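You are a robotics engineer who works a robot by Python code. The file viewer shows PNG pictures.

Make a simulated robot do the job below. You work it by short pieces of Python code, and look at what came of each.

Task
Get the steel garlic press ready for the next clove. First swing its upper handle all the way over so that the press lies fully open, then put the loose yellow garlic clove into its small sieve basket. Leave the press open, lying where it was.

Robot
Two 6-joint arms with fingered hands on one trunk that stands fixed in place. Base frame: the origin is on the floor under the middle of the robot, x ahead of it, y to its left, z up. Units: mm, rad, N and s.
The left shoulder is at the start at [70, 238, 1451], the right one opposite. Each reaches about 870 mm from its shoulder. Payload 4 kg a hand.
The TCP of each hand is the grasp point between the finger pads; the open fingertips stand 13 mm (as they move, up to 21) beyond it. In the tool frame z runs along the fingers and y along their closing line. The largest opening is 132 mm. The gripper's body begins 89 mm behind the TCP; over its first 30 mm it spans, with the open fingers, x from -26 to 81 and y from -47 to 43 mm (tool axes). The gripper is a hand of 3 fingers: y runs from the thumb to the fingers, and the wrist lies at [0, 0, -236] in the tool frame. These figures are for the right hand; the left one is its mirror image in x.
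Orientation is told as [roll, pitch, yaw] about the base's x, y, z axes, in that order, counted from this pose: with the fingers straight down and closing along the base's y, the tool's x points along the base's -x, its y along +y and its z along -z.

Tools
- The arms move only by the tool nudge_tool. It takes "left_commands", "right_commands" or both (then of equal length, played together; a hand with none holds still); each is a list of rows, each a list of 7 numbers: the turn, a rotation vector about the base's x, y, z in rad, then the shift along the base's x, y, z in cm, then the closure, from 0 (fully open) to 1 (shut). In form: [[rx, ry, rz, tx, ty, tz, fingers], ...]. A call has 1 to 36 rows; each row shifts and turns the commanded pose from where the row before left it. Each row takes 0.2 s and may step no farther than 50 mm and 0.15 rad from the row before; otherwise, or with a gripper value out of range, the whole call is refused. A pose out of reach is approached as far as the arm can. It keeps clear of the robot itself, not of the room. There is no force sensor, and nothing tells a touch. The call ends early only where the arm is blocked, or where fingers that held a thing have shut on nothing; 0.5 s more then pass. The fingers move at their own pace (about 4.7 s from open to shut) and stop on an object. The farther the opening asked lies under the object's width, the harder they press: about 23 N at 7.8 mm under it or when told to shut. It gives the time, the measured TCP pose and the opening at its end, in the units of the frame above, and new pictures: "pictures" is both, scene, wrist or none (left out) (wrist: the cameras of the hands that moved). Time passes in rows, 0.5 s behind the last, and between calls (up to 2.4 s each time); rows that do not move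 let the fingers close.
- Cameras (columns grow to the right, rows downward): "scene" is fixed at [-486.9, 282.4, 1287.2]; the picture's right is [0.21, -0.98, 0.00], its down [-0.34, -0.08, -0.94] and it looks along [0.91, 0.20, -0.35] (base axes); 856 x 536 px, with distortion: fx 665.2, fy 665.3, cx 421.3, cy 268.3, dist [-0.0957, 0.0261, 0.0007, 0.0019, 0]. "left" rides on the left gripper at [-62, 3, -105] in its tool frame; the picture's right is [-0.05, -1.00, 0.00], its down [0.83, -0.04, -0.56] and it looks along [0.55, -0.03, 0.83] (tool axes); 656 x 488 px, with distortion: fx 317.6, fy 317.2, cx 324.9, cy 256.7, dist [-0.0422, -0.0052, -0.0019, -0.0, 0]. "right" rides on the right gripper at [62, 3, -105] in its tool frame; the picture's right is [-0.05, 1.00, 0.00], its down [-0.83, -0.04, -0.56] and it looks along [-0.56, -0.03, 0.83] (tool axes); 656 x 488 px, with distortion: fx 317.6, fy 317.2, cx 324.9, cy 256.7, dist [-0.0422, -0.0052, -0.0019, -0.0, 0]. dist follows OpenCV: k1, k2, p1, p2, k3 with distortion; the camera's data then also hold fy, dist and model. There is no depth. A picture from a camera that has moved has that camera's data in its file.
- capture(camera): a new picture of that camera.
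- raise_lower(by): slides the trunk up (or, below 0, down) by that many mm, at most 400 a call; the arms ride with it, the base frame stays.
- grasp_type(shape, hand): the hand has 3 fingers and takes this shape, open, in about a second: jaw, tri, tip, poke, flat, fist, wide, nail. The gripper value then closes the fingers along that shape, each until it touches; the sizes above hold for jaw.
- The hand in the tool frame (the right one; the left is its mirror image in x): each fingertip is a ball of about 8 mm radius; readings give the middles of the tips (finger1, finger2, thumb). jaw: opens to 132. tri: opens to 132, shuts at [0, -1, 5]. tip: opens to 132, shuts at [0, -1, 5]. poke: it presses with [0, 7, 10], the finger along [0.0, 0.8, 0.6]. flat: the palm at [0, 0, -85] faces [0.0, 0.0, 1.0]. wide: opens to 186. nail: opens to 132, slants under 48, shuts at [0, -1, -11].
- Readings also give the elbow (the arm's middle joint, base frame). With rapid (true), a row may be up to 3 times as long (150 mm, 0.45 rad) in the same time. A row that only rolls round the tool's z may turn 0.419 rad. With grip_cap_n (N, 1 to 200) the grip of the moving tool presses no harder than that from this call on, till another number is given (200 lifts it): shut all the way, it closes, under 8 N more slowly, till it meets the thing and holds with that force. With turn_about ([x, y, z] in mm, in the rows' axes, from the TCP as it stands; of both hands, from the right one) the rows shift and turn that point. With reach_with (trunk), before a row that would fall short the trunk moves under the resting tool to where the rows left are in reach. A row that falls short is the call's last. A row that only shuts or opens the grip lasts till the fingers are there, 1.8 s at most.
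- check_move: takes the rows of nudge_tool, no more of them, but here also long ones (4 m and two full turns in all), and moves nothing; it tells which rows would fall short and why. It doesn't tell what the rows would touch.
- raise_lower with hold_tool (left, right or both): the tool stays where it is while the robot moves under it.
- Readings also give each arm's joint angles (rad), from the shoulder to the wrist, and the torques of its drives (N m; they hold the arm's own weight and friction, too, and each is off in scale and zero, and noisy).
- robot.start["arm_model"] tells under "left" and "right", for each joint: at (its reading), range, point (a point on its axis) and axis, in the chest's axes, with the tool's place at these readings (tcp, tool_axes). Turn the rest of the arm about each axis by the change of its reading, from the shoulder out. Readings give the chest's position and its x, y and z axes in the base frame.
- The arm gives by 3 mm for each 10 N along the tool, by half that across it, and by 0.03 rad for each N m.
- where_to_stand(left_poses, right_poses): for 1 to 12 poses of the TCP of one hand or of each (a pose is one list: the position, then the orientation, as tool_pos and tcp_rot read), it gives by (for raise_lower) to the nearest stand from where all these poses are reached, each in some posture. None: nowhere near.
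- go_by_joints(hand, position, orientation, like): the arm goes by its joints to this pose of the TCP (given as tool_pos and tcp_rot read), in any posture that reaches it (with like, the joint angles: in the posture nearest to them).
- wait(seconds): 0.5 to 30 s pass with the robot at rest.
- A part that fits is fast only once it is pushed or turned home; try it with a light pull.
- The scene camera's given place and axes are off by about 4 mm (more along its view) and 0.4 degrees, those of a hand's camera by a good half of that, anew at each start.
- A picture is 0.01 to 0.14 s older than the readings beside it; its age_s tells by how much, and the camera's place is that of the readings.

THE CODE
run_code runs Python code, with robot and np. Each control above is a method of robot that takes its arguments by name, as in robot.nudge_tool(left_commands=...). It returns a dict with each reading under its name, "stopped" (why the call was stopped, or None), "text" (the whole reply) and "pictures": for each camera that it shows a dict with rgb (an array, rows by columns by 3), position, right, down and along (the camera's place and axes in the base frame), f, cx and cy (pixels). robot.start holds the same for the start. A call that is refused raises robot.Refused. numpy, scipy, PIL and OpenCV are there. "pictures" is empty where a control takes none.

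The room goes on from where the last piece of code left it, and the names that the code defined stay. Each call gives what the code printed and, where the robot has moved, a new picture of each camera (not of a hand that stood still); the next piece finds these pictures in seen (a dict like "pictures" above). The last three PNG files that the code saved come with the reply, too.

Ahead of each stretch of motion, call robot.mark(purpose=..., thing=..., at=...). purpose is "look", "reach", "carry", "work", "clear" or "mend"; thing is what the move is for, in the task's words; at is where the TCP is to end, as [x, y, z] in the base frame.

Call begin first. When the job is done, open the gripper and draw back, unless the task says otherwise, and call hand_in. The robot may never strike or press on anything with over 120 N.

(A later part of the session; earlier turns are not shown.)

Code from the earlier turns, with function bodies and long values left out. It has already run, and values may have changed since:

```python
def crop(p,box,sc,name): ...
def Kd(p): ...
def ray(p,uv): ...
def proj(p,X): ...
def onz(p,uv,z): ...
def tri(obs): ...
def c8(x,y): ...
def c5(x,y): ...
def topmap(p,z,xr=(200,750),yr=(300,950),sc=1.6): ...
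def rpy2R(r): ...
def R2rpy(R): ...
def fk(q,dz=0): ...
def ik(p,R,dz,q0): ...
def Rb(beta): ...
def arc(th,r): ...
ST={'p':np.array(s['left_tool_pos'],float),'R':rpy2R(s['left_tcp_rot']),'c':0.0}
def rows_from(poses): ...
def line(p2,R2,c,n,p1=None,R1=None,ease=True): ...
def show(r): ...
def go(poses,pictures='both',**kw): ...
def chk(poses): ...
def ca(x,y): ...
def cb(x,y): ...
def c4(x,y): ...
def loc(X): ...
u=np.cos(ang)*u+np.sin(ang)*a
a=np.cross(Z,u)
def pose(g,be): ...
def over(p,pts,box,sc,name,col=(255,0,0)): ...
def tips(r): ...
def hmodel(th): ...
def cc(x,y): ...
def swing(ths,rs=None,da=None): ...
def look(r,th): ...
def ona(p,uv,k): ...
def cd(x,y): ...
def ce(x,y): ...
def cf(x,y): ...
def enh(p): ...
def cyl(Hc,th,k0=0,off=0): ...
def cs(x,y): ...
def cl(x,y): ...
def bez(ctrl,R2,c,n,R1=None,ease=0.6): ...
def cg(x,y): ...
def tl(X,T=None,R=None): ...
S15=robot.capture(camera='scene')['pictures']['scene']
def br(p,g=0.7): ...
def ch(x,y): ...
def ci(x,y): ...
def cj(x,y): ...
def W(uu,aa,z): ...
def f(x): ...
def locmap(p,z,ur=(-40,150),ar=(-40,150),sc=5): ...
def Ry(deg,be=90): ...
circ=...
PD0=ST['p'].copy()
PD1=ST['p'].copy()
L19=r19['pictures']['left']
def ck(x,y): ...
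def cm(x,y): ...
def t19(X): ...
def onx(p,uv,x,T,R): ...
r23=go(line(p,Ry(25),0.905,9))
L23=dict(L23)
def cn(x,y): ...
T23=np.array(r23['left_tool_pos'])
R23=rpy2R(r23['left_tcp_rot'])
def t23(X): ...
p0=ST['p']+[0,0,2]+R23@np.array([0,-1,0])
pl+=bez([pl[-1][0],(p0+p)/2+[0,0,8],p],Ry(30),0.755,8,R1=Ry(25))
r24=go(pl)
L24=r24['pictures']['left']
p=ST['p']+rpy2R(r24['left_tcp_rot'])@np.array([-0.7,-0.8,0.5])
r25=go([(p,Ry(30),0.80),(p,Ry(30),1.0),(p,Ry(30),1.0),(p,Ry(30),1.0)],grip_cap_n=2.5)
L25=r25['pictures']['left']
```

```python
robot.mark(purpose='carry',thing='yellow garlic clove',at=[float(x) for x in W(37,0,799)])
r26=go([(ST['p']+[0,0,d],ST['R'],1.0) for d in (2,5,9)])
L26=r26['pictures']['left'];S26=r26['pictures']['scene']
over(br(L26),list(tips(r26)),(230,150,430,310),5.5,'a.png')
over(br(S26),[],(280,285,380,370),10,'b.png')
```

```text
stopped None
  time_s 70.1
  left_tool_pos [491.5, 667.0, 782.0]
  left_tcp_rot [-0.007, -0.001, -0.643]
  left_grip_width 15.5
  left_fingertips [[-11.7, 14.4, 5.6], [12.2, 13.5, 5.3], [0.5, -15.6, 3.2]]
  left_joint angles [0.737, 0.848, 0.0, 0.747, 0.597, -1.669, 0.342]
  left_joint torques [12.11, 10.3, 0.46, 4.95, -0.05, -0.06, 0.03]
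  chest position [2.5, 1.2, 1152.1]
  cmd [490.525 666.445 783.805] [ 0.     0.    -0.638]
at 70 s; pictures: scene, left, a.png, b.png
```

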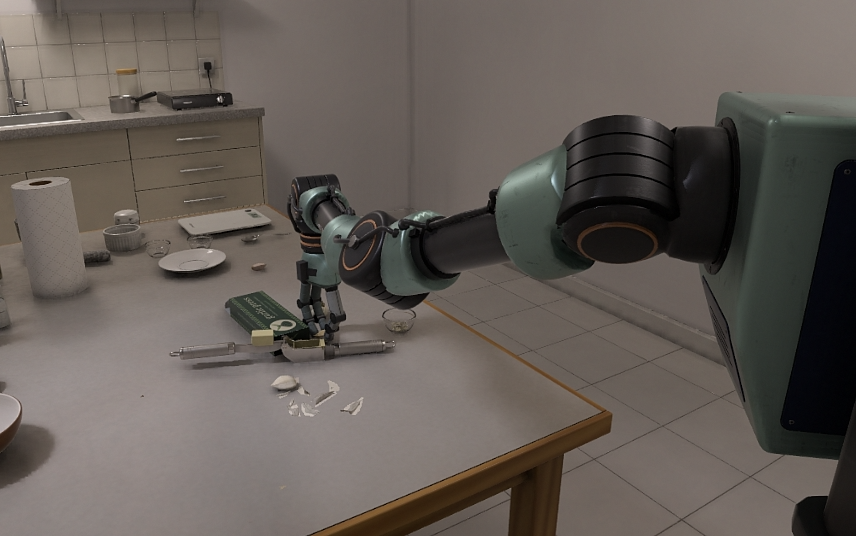

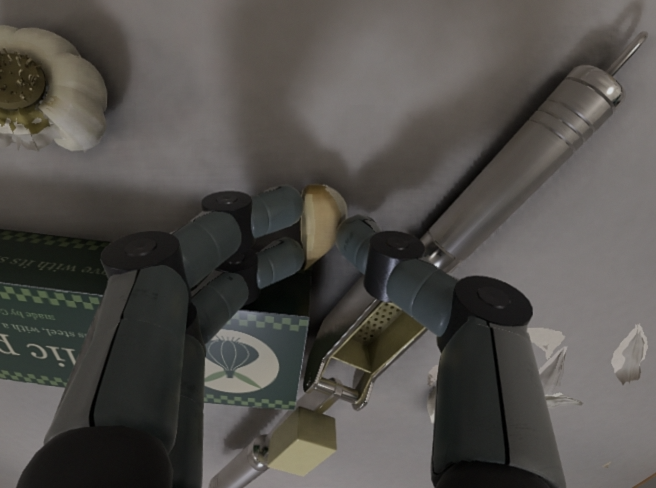

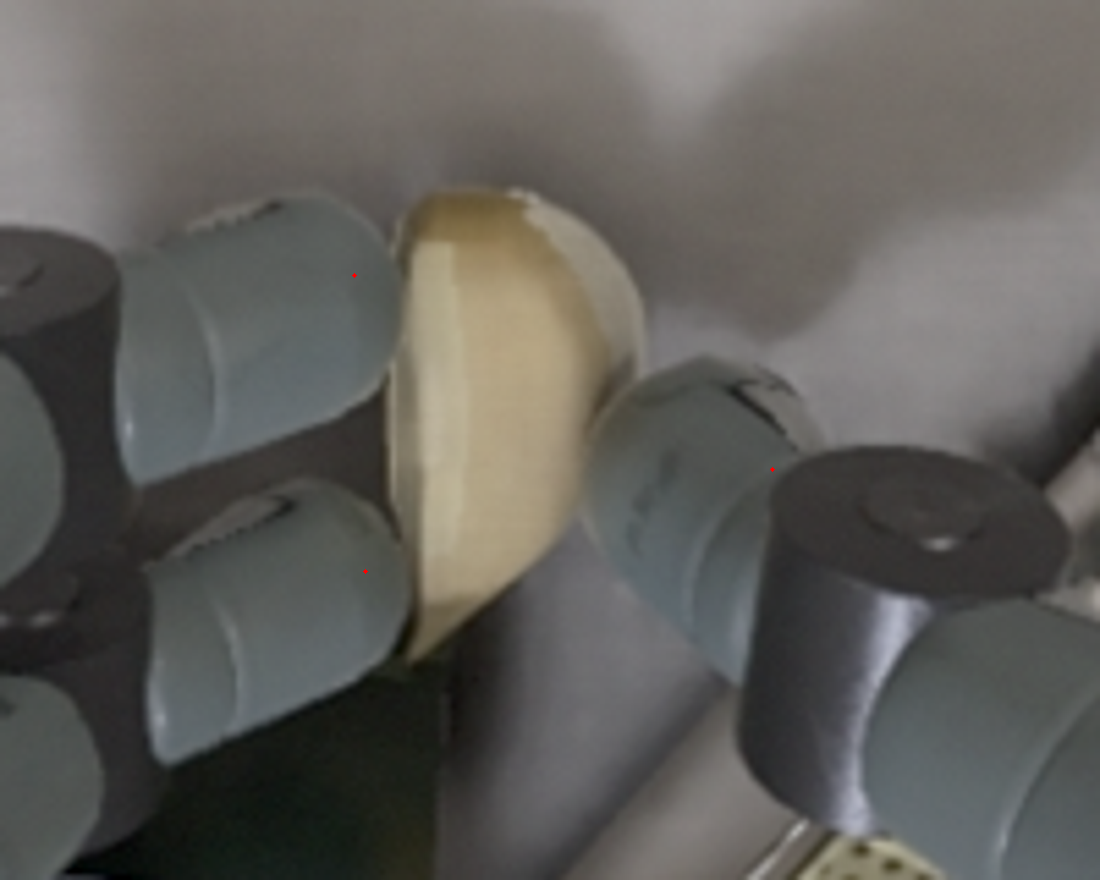

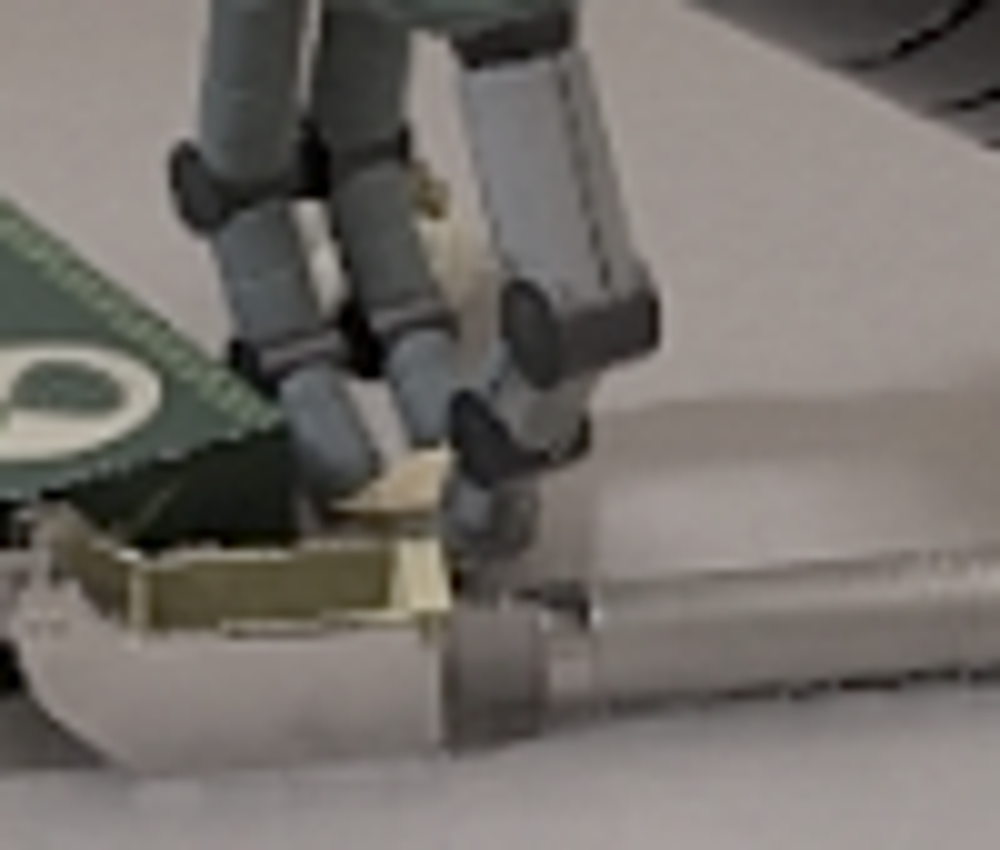

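```python
r27=go([(ST['p']+[0,0,d],ST['R'],1.0) for d in (2,5,8)])
L27=r27['pictures']['left'];S27=r27['pictures']['scene']
over(br(L27),list(tips(r27)),(230,150,430,310),5.5,'a.png')
over(br(S27),[],(280,285,380,370),10,'b.png')
```

```text
stopped None
  time_s 71.0
  left_tool_pos [491.3, 667.6, 789.2]
  left_tcp_rot [-0.005, -0.001, -0.643]
  left_grip_width 15.5
  left_fingertips [[-11.7, 14.4, 5.6], [12.2, 13.5, 5.3], [0.5, -15.6, 3.2]]
  left_joint angles [0.731, 0.857, 0.0, 0.771, 0.606, -1.688, 0.353]
  left_joint torques [11.05, 11.11, 0.45, 5.01, 0.11, -0.11, 0.08]
  chest position [2.6, 1.1, 1152.1]
  cmd [490.525 666.445 791.805] [ 0.     0.    -0.638]
at 71 s; pictures: scene, left, a.png, b.png
```

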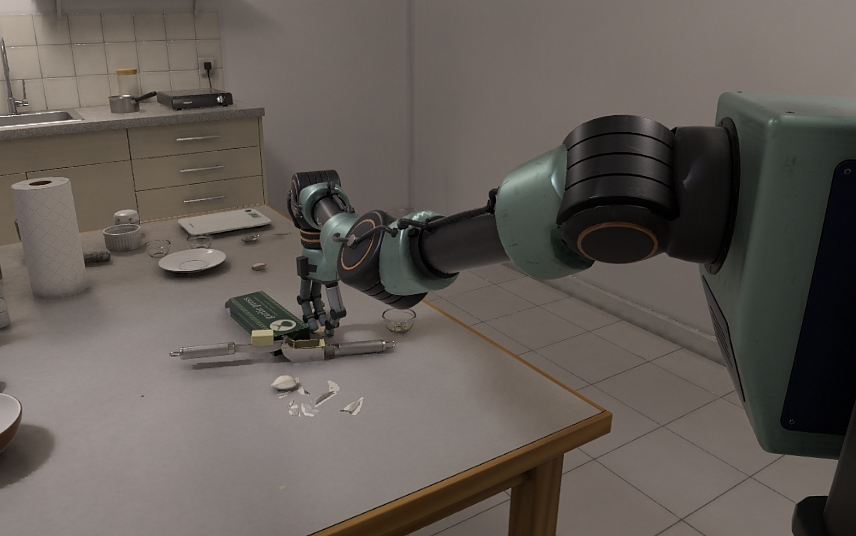

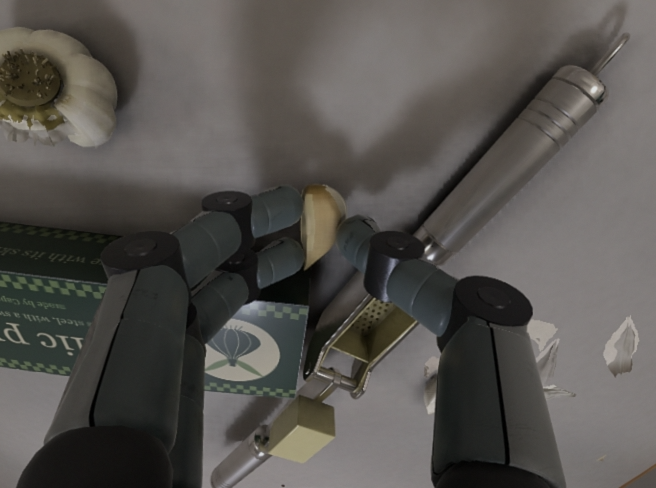

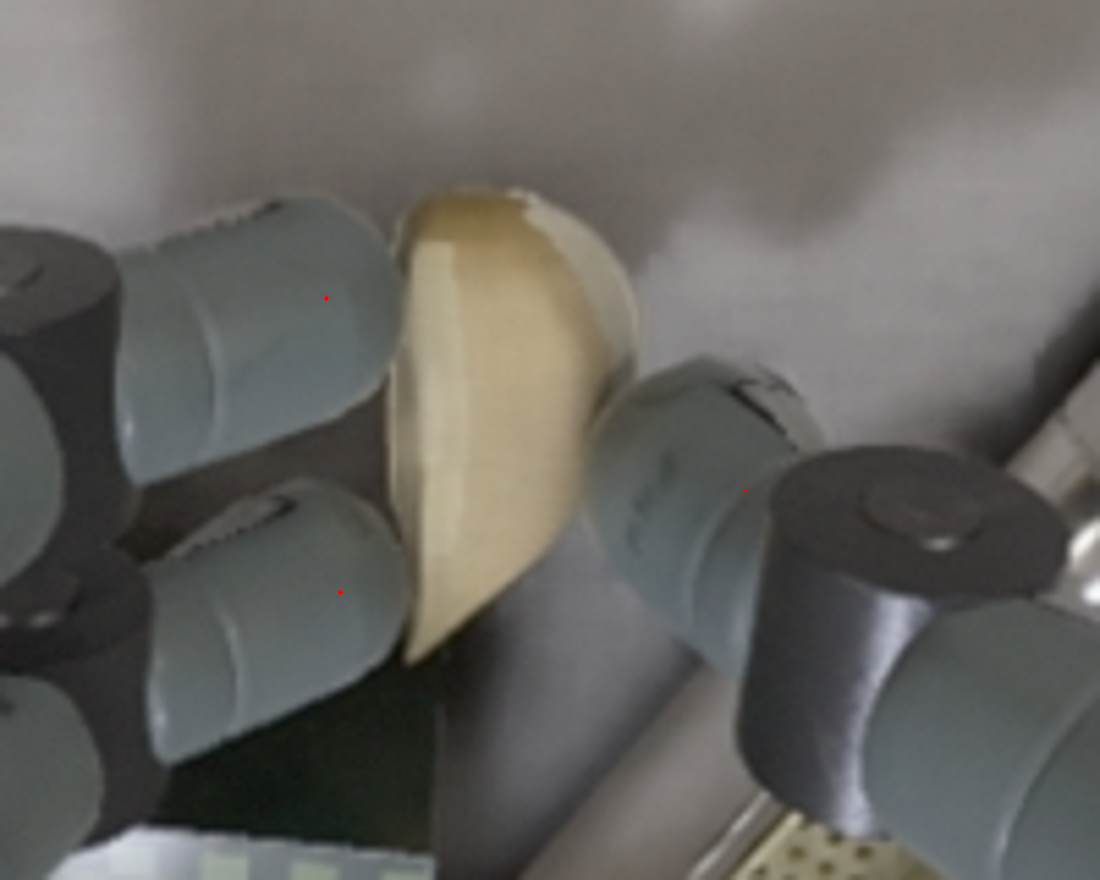

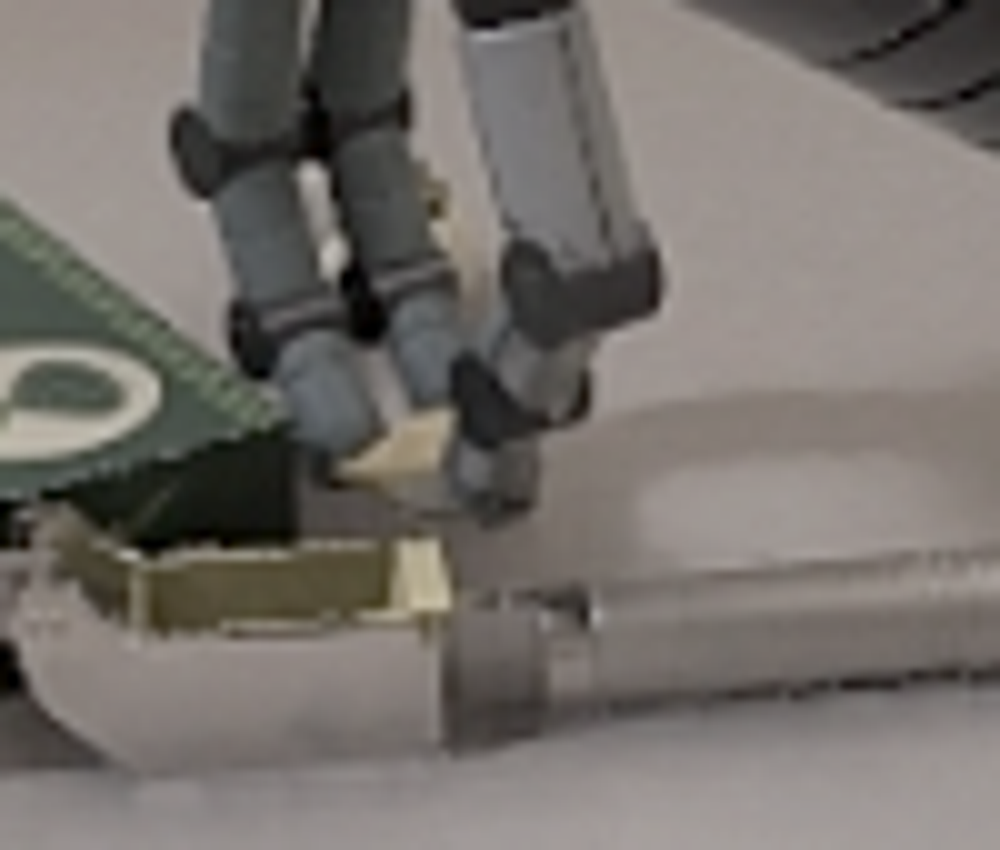

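```python
camT=dict(L27);camT.update(position=np.array([-62,3,-105.]),right=np.array([-0.052,-0.9986,0.0]),down=np.array([0.83,-0.042,-0.556]),along=np.array([0.555,-0.029,0.8313]))
for n,q,z in [('tip',(410,665),7),('butt top',(430,242),5.5),('butt low',(470,188),12),('B',(386,420),13),('C',(640,330),15),('ridge',(425,450),2)]:
    print(n,onz(camT,ck(*q),z).round(1))
print('basket in L27',[loc(onz(L27,q,785)) for q in [(378,298),(416,322),(369,364),(331,344)]])
pb=W(38.5,-0.8,810)
pl=bez([ST['p'],ST['p']+[0,0,32],W(66,6,822),pb+[0,0,8],pb],Ry(0),1.0,13,ease=0.6)
for p,R,c in pl: print(loc(p))
chk(pl)
```

```text
tip [10.1  8.   7. ]
butt top [-23.6   7.1   5.5]
butt low [-25.2   4.7  12. ]
B [-7.4 10.3 13. ]
C [-14.5  -7.9  15. ]
ridge [-10.4   7.    2. ]
basket in L27 [array([ 51.4,  12.5, 785. ]), array([ 49.1, -12.5, 785. ]), array([ 11.9, -12.5, 785. ]), array([ 14.4,  13.5, 785. ])]
[ 67.   48.7 796.7]
[ 66.8  46.8 802.7]
[ 66.4  42.9 808.5]
[ 65.2  36.8 813.4]
[ 63.   29.3 816.7]
[ 59.7  21.2 818.5]
[ 55.5  13.8 818.8]
[ 50.7   7.7 818.1]
[ 46.2   3.5 816.6]
[ 42.4   0.9 814.8]
[ 39.9  -0.3 813. ]
[ 38.8  -0.7 811.3]
[ 38.5  -0.8 810. ]
every row is in reach
left fingertips at the last pose, as now bent (base frame): [[453.0, 668.0, 803.0], [442.0, 690.0, 803.0], [421.0, 667.0, 805.0]]
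at 71 s; pictures: scene
```

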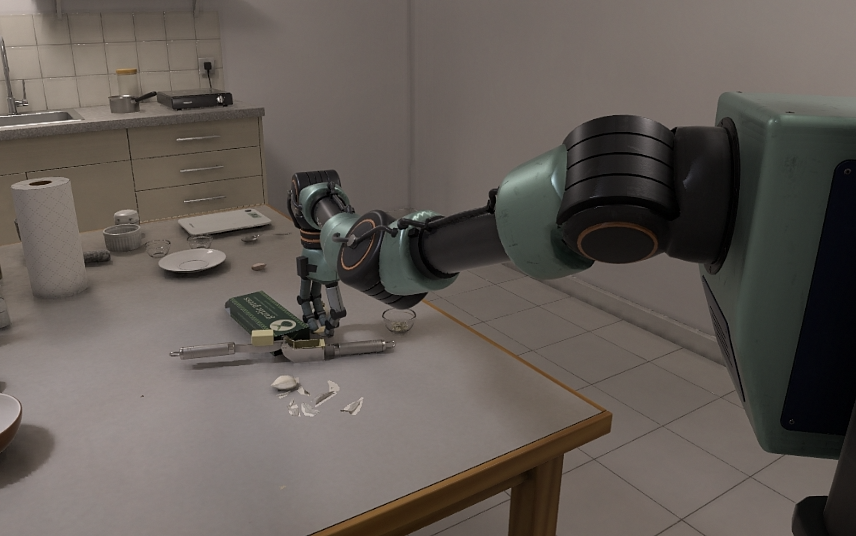

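```python
def co(x,y): return (230+x/5.5-0.5,150+y/5.5-0.5)
CL={}
for n,q,z in [('tip',(410,665),7),('butt top',(430,242),5.5),('butt low',(470,188),12),('B',(386,420),13),('C',(640,330),15),('ridge',(425,450),2)]:
    CL[n]=onz(camT,co(*q),z);print(n,CL[n].round(1))
def rimpts(du=0,da=0): return [W(x+du,y+da,785) for x in (15.5,25.7,35.9,46,56.2) for y in (-13,12.5)]
over(br(L27),rimpts(),(310,280,430,400),8,'a.png')
over(br(L19),rimpts(),(315,240,415,340),9,'b.png')
```

```text
tip [20.5  7.8  7. ]
butt top [-16.    6.9   5.5]
butt low [-17.4   4.5  12. ]
B [ 1.8 10.3 13. ]
C [-5.8 -8.6 15. ]
ridge [-1.9  6.8  2. ]
at 71 s; pictures: a.png, b.png
```

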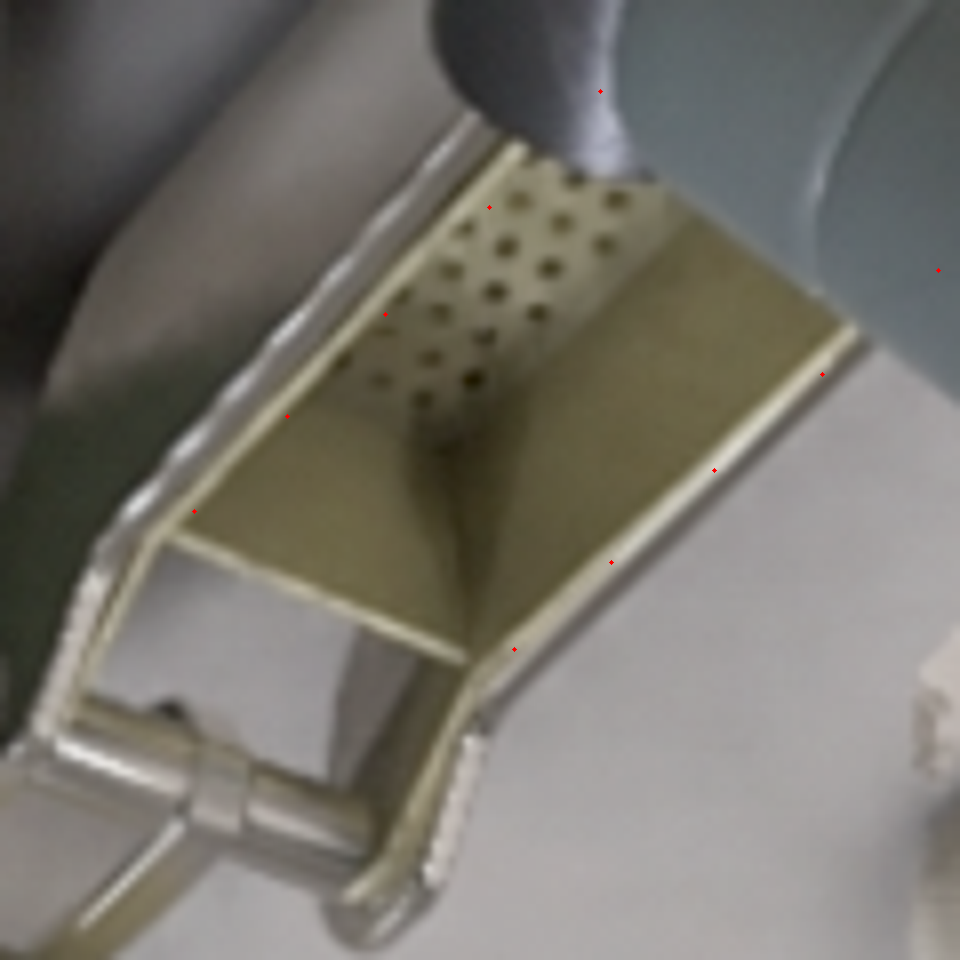

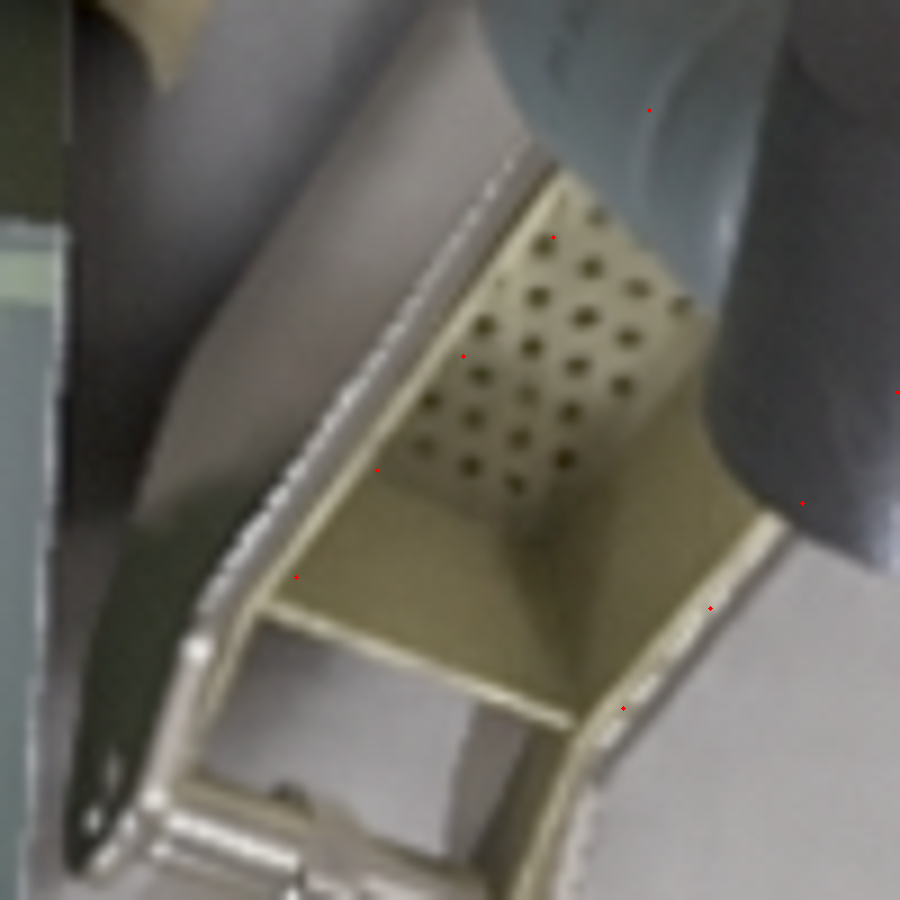

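```python
pb=W(37.2,-0.8,809)
pl=bez([ST['p'],ST['p']+[0,0,32],W(66,6,822),pb+[0,0,8],pb],Ry(0),1.0,13,ease=0.6)
r28=go(pl)
L28=r28['pictures']['left'];S28=r28['pictures']['scene']
print(loc(r28['left_tool_pos']))
over(br(L28),rimpts(),(240,130,410,310),5.5,'a.png')
over(br(S28),rimpts(),(255,295,345,370),12,'b.png')
```

```text
stopped None
  time_s 73.9
  left_tool_pos [434.6, 674.9, 806.8]
  left_tcp_rot [-0.001, -0.002, -1.161]
  left_grip_width 15.5
  left_fingertips [[-11.7, 14.4, 5.6], [12.2, 13.5, 5.3], [0.5, -15.6, 3.2]]
  left_joint angles [0.387, 1.077, 0.0, 1.082, 0.965, -1.696, -0.017]
  left_joint torques [8.21, 15.23, 0.48, 3.65, 0.11, 0.04, 0.06]
  chest position [2.2, 1.3, 1152.1]
  cmd [432.877 673.92  809.   ] [ 0.     0.    -1.162]
[ 37.    1.2 806.8]
at 74 s; pictures: scene, left, a.png, b.png
```

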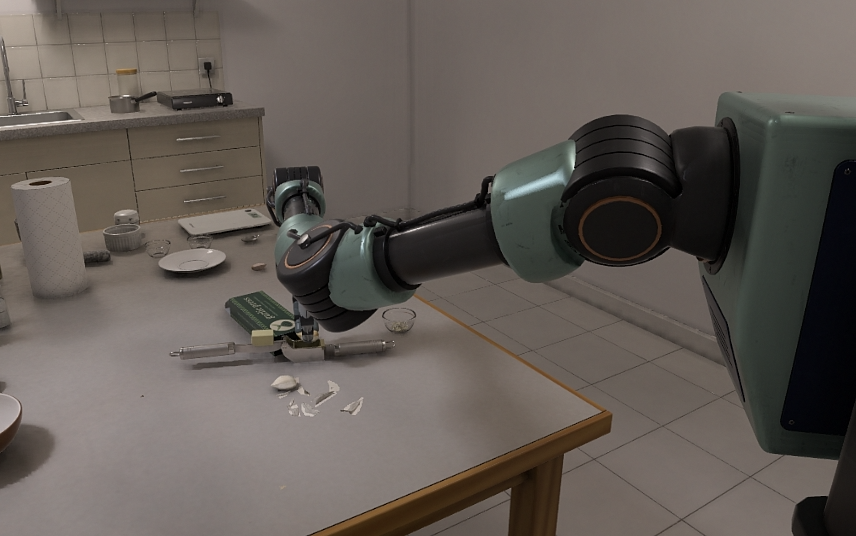

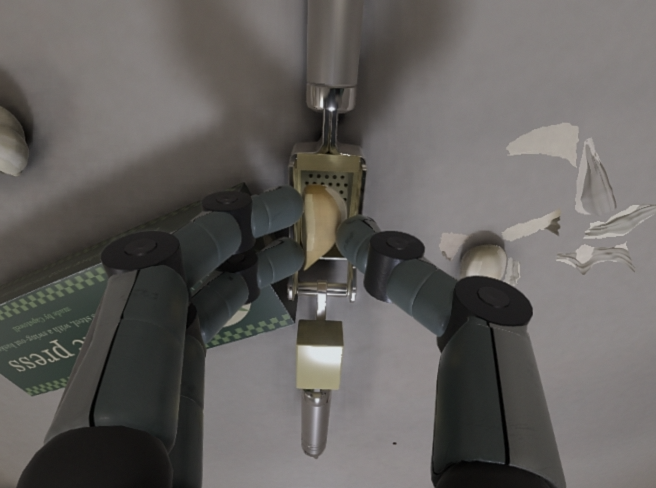

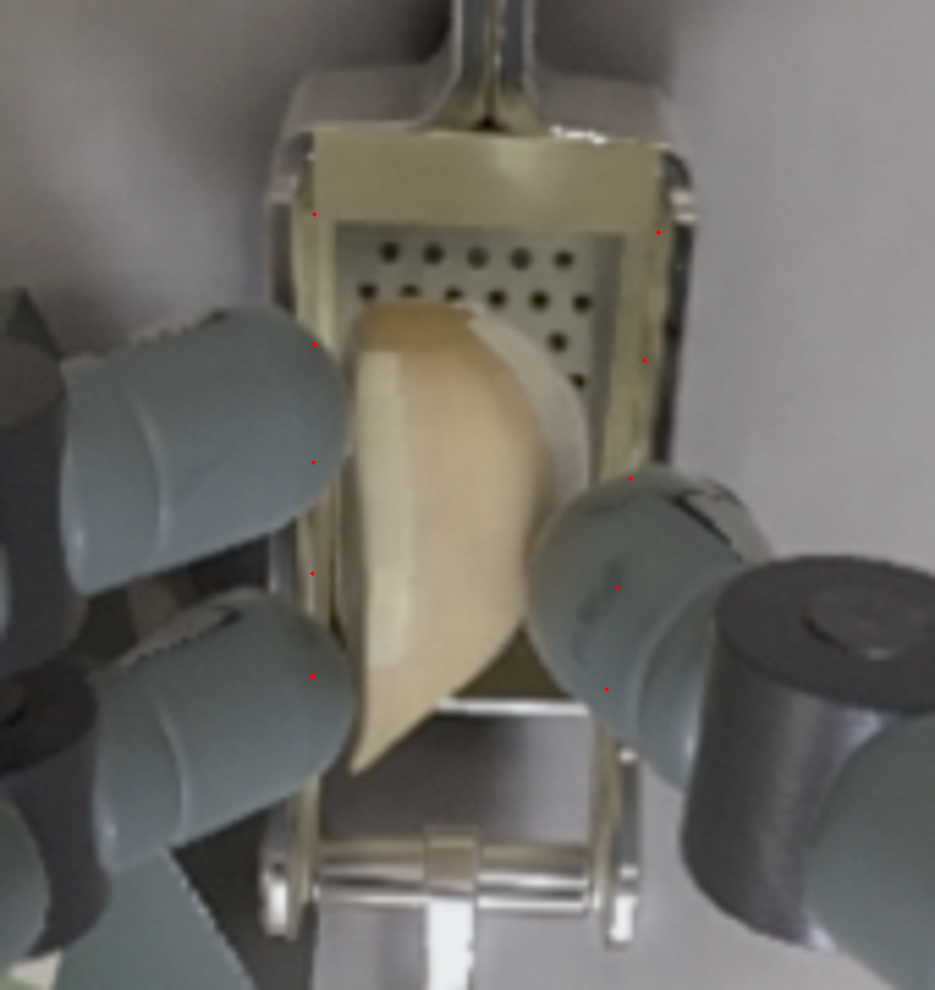

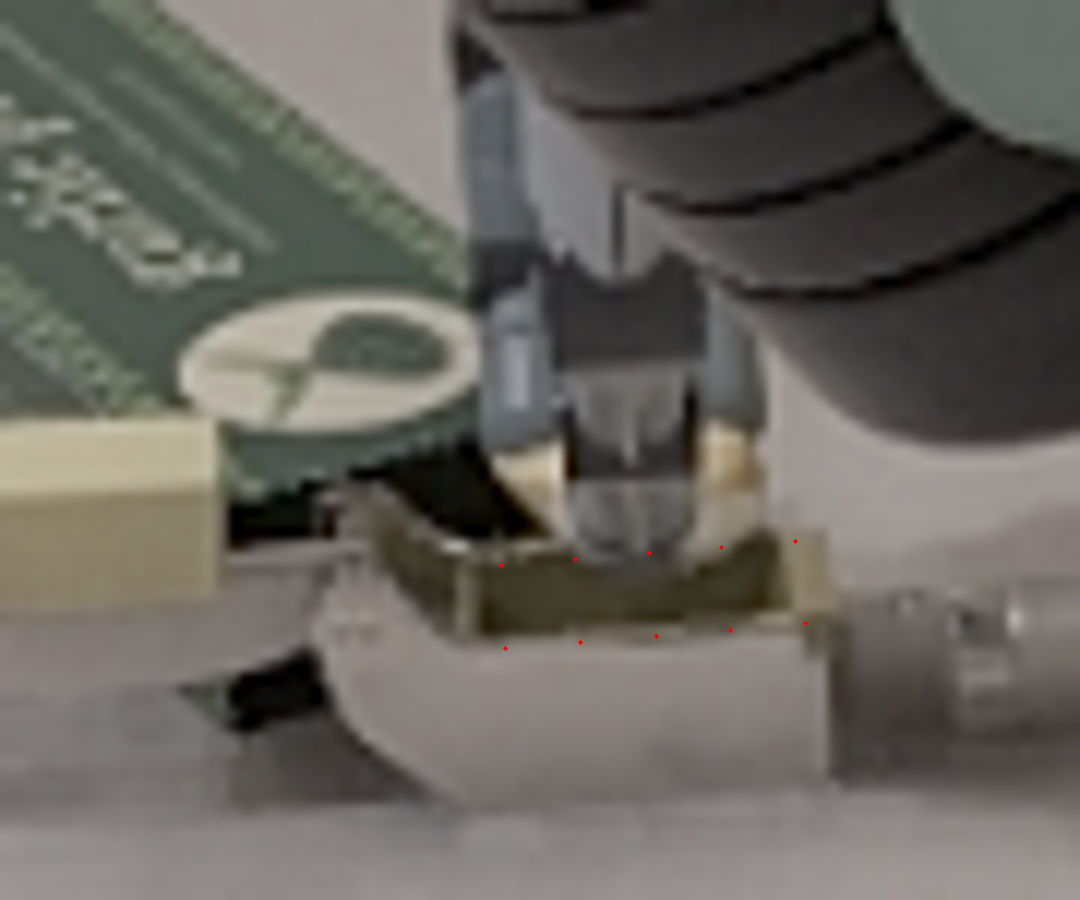

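```python
p=ST['p']-1.2*a+[0,0,-7.5]
pl=line(p,Ry(0),1.0,4)+[(p,Ry(0),1.0),(p,Ry(0),0.80)]
r29=go(pl)
L29=r29['pictures']['left'];S29=r29['pictures']['scene']
print(loc(r29['left_tool_pos']))
over(br(L29),[],(240,130,410,310),5.5,'a.png')
over(br(S29),[],(255,295,345,370),12,'b.png')
```

```text
stopped None
  time_s 75.8
  left_tool_pos [433.2, 673.7, 800.5]
  left_tcp_rot [-0.001, -0.002, -1.159]
  left_grip_width 27.2
  left_fingertips [[-11.5, 20.6, 4.5], [11.4, 21.9, 4.8], [0.2, -22.2, 4.2]]
  left_joint angles [0.375, 1.072, 0.0, 1.077, 0.965, -1.679, -0.019]
  left_joint torques [8.17, 14.43, 0.49, 3.89, 0.06, 0.01, 0.1]
  chest position [2.2, 1.2, 1152.1]
  cmd [431.776 673.443 801.5  ] [ 0.     0.    -1.162]
[ 37.5  -0.6 800.5]
at 76 s; pictures: scene, left, a.png, b.png
```

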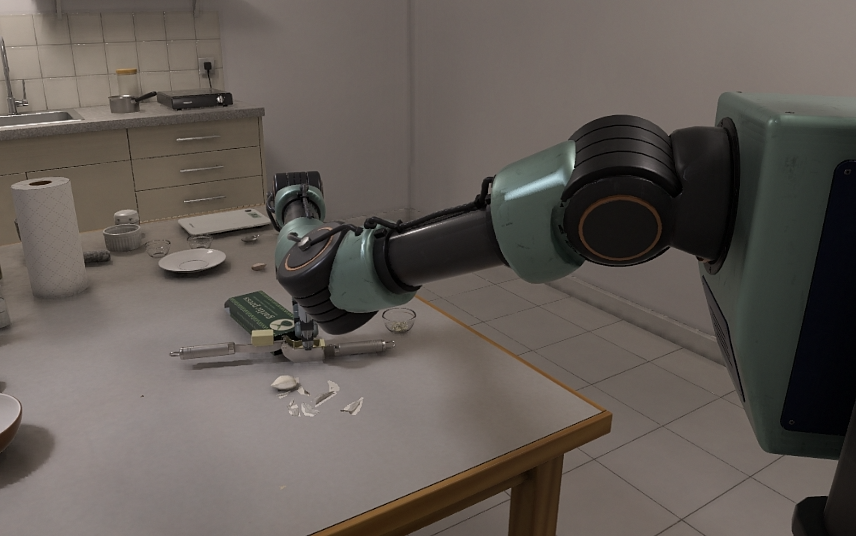

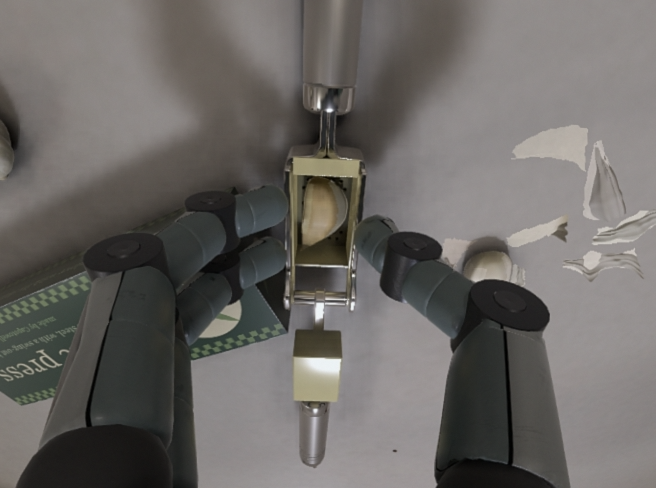

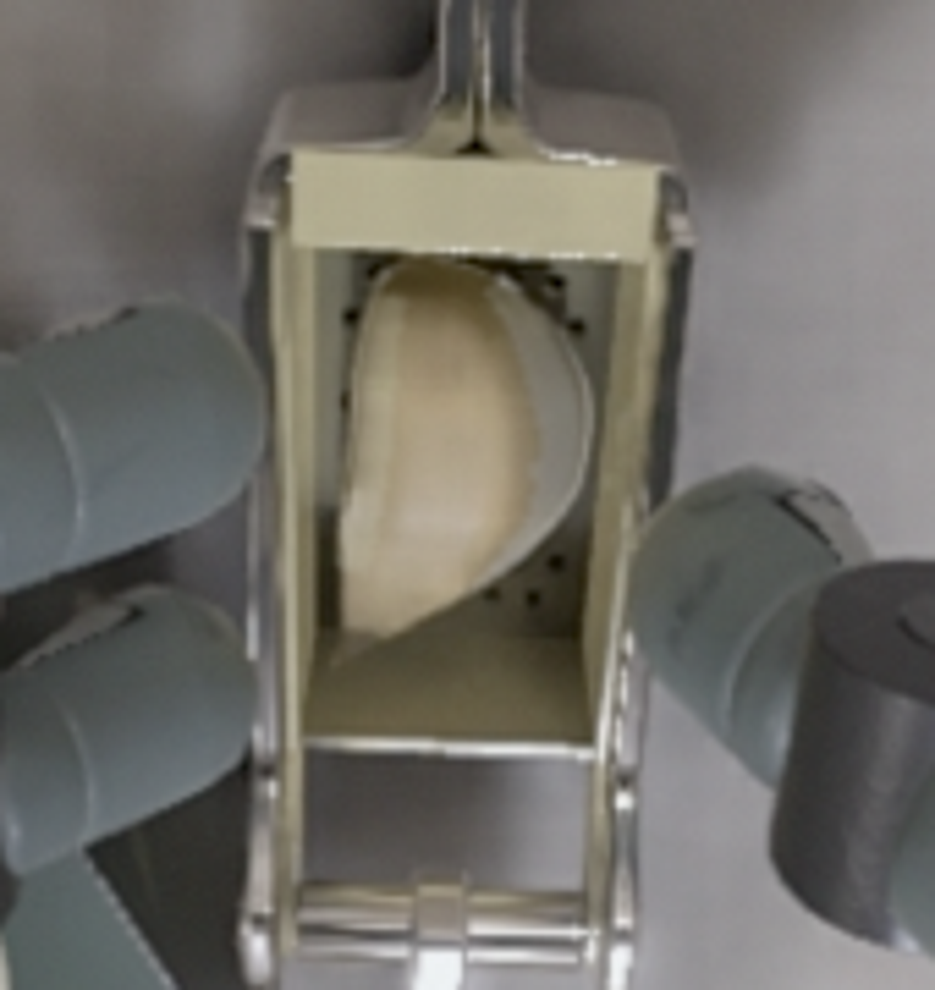

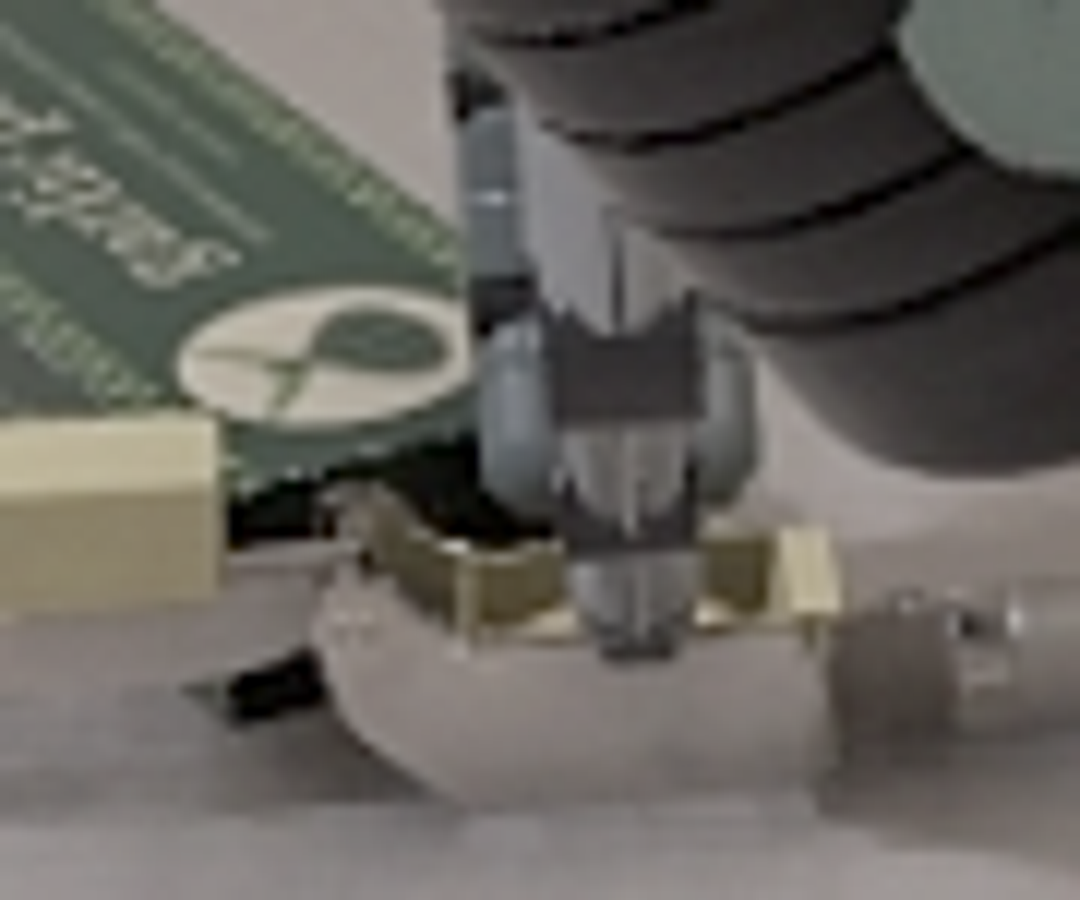

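```python
over(br(S29),circ(86.8+115,59.5+14,793,30),(365,295,435,345),12,'a.png')
over(br(S15),circ(86.8,59.5,793,30),(302,303,372,353),12,'b.png')
over(br(L23),circ(86.8+115,59.5+14,793,30),(360,0,656,130),3.5,'c.png')
p0=ST['p']
pl=[(p0+[0,0,6],Ry(0),0.80),(p0+[0,0,16]+1*u,Ry(0),0.80)]
pl+=bez([pl[-1][0],p0+[0,0,50]+25*u,PD1+[0,0,62]-20*u,PD1+[0,0,28]],Ry(25),0.44,12,R1=Ry(0),ease=0.4)
pl+=[(PD1+[0,0,d],Ry(25),0.44) for d in (19,11,5,1.5,0.3)]
for p,R,c in pl: print(loc(p))
chk(pl)
```

```text
[ 37.2  -2.  807.5]
[ 38.2  -2.  817.5]
[ 43.3  -1.3 823.1]
[ 51.9   1.4 829. ]
[ 64.6   6.6 834.6]
[ 81.1  14.3 839.2]
[100.5  24.  842.2]
[121.5  34.9 843.2]
[142.4  45.8 842.3]
[161.5  55.5 839.5]
[177.4  63.2 835. ]
[189.4  68.4 829.5]
[197.4  71.1 823.6]
[201.8  71.8 818. ]
[201.8  71.8 809. ]
[201.8  71.8 801. ]
[201.8  71.8 795. ]
[201.8  71.8 791.5]
[201.8  71.8 790.3]
every row is in reach
left fingertips at the last pose, as now bent (base frame): [[589.0, 560.0, 784.0], [571.0, 577.0, 784.0], [551.0, 536.0, 785.0]]
at 76 s; pictures: scene, a.png, b.png, c.png
```

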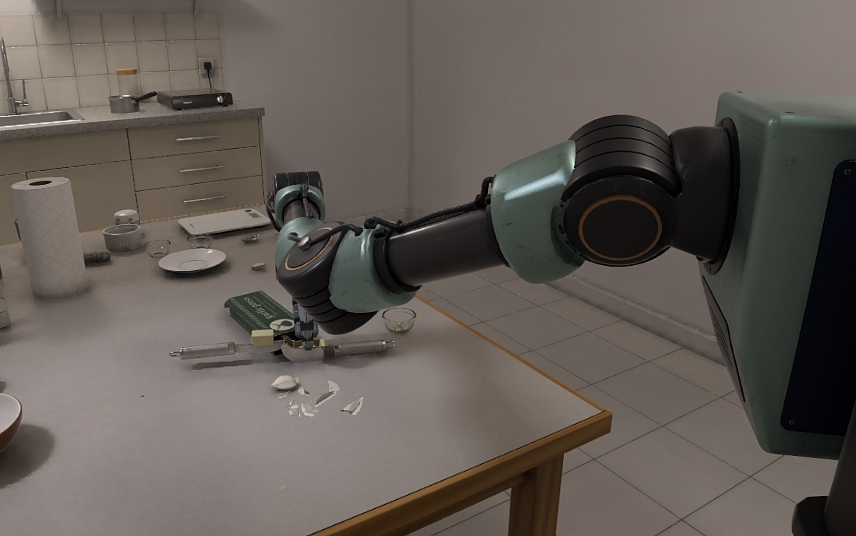

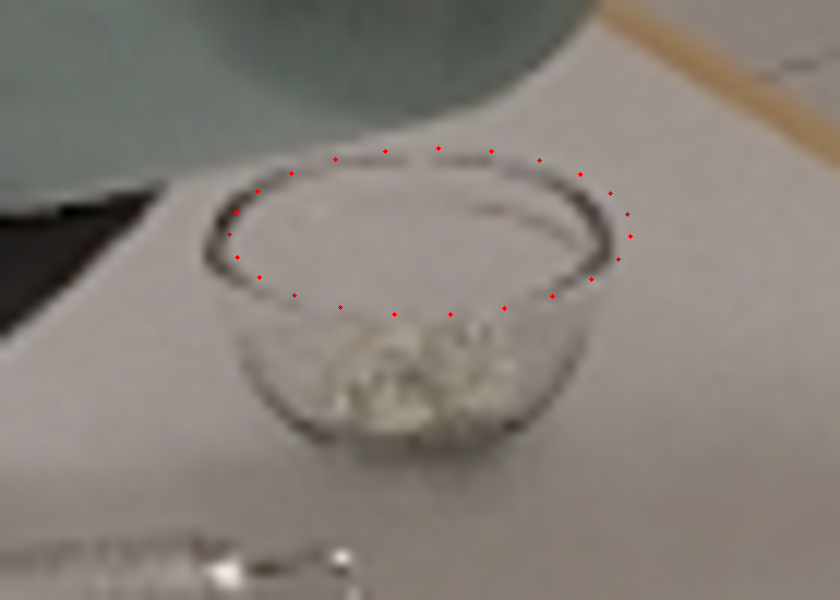

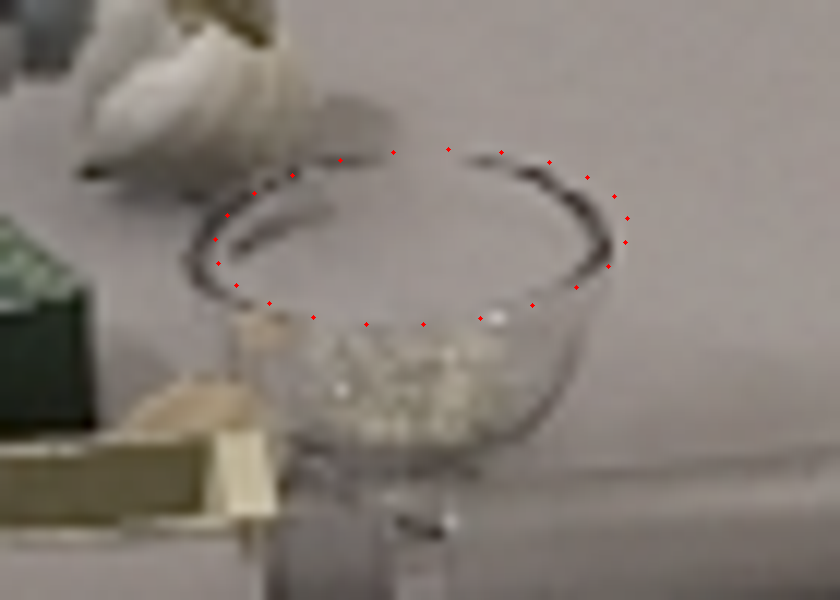

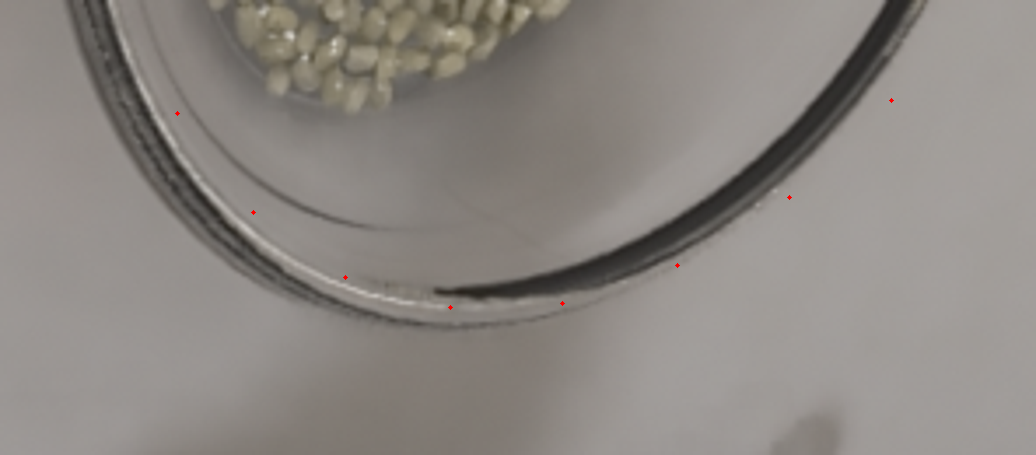

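```python
robot.mark(purpose='mend',thing='glass dish, to be put back',at=[float(x) for x in PD1])
pl=[(p,R,0.42 if c<0.5 else c) for p,R,c in pl]
r30=go(pl,grip_cap_n=7)
L30=r30['pictures']['left']
over(br(L30),[],(150,110,480,400),3.4,'a.png')
```

```text
stopped None
  time_s 80.1
  left_tool_pos [565.6, 552.7, 788.8]
  left_tcp_rot [-0.002, -0.003, -0.726]
  left_grip_width 75.9
  left_fingertips [[-11.7, 46.1, 5.1], [12.0, 46.3, 4.7], [-0.7, -46.8, 3.8]]
  left_joint angles [0.778, 0.627, 0.0, 0.918, 0.445, -1.775, 0.473]
  left_joint torques [14.35, 8.31, 0.6, 5.47, 0.04, 0.06, 0.03]
  chest position [2.8, 0.8, 1152.1]
  cmd [564.983 551.806 790.3  ] [ 0.     0.    -0.725]
at 80 s; pictures: scene, left, a.png
```

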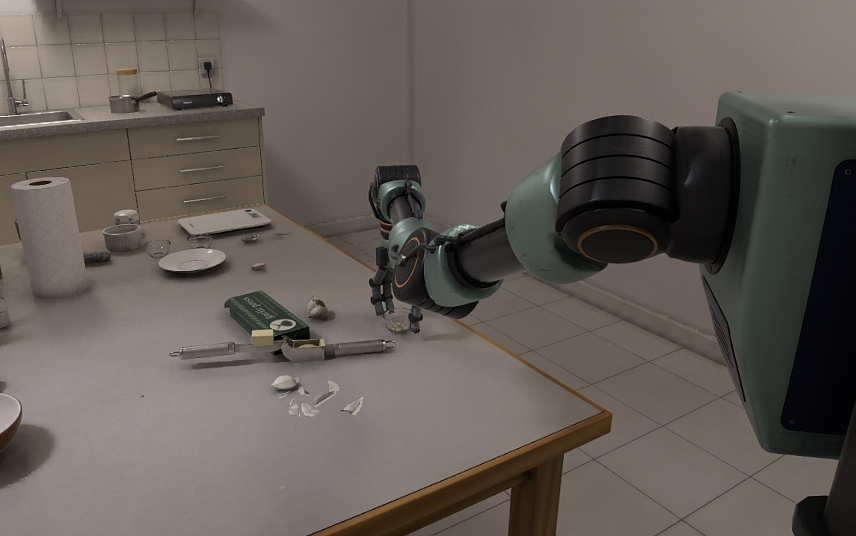

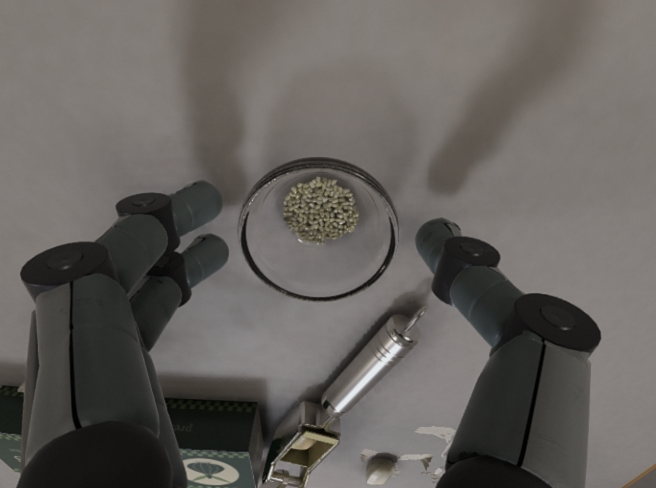

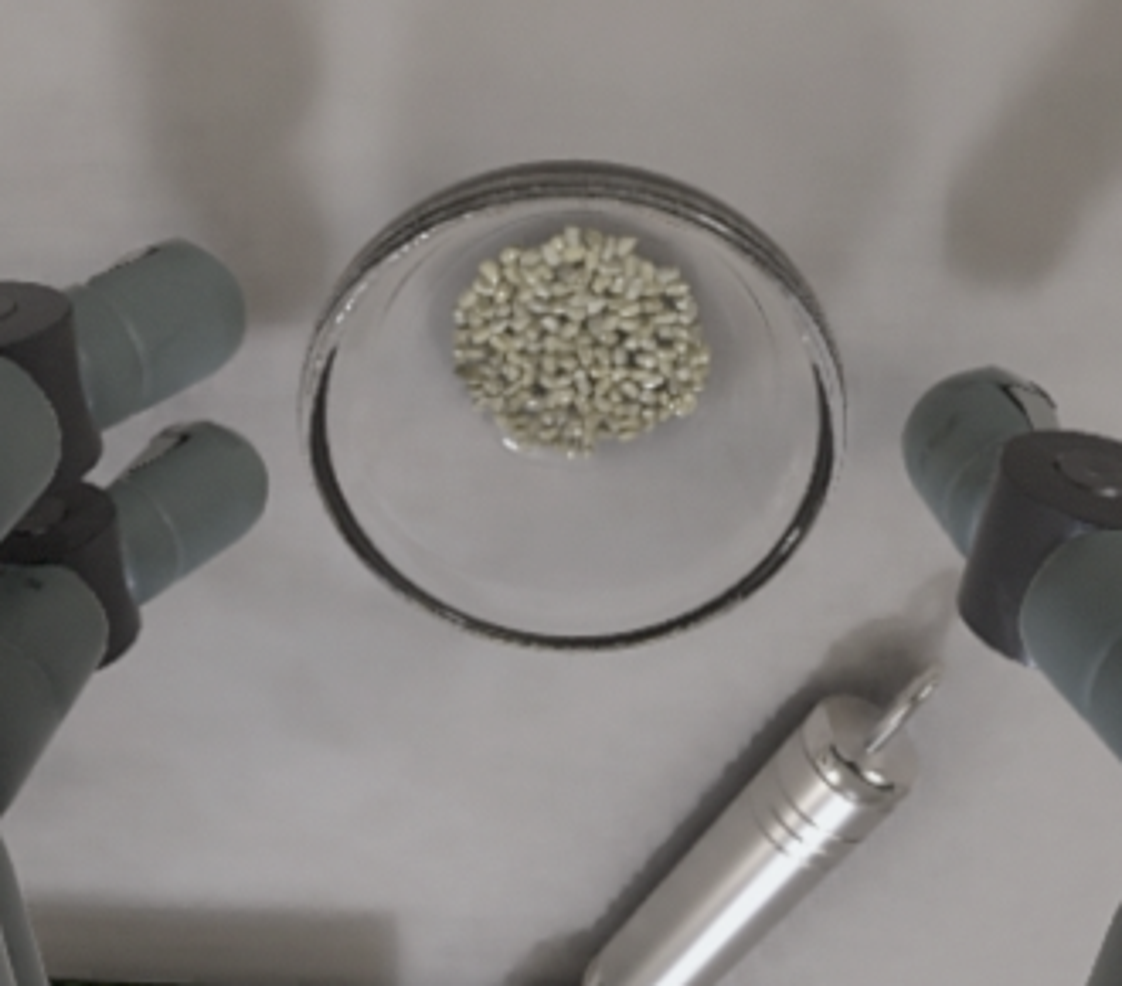

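```python
p1=ST['p']+0.8*u
r=go([(p1,Ry(25),0.5),(p1,Ry(25),1.0),(p1,Ry(25),1.0)],pictures='none')
if 47<r['left_grip_width']<53.5:
    robot.mark(purpose='mend',thing='glass dish, back to its place',at=[float(x) for x in PD0])
    pl=[(p1+[0,0,2.5],Ry(25),1.0),(p1+[0,0,5]-2*u,Ry(25),1.0)]
    pl+=bez([pl[-1][0],(PD0+p1)/2+[0,0,9],PD0+[0,0,5]],Ry(25),1.0,10,ease=0.85)
    pl+=[(PD0+[0,0,2.2],Ry(25),1.0),(PD0+[0,0,-0.3],Ry(25),1.0)]
    r31=go(pl)
    over(br(r31['pictures']['left']),circ(86.3,59,793,30),(170,110,480,400),3.4,'a.png')
```

```text
stopped None
  time_s 82.2
  left_tool_pos [566.4, 552.5, 787.8]
  left_tcp_rot [-0.002, -0.003, -0.726]
  left_grip_width 51.2
  left_fingertips [[-11.4, 33.5, 5.0], [11.7, 34.4, 4.7], [-0.5, -32.7, 3.4]]
  left_joint angles [0.785, 0.625, 0.0, 0.909, 0.438, -1.772, 0.469]
  left_joint torques [14.24, 7.92, 0.35, 5.7, 0.05, -0.02, 0.08]
  chest position [2.6, 0.8, 1152.2]
  cmd [565.301 551.072 790.3  ] [ 0.     0.    -0.725]
stopped None
  time_s 85.3
  left_tool_pos [507.2, 654.5, 789.4]
  left_tcp_rot [-0.002, -0.003, -0.726]
  left_grip_width 51.2
  left_fingertips [[-11.6, 32.3, 4.4], [11.7, 34.4, 4.7], [0.3, -34.4, 4.3]]
  left_joint angles [0.768, 0.817, 0.0, 0.764, 0.56, -1.691, 0.286]
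  left_joint torques [11.85, 9.82, 0.42, 5.41, 0.02, 0.03, 0.09]
  chest position [2.4, 1.2, 1152.2]
  cmd [506.375 651.736 790.2  ] [ 0.     0.    -0.725]
at 85 s; pictures: scene, left, a.png
```

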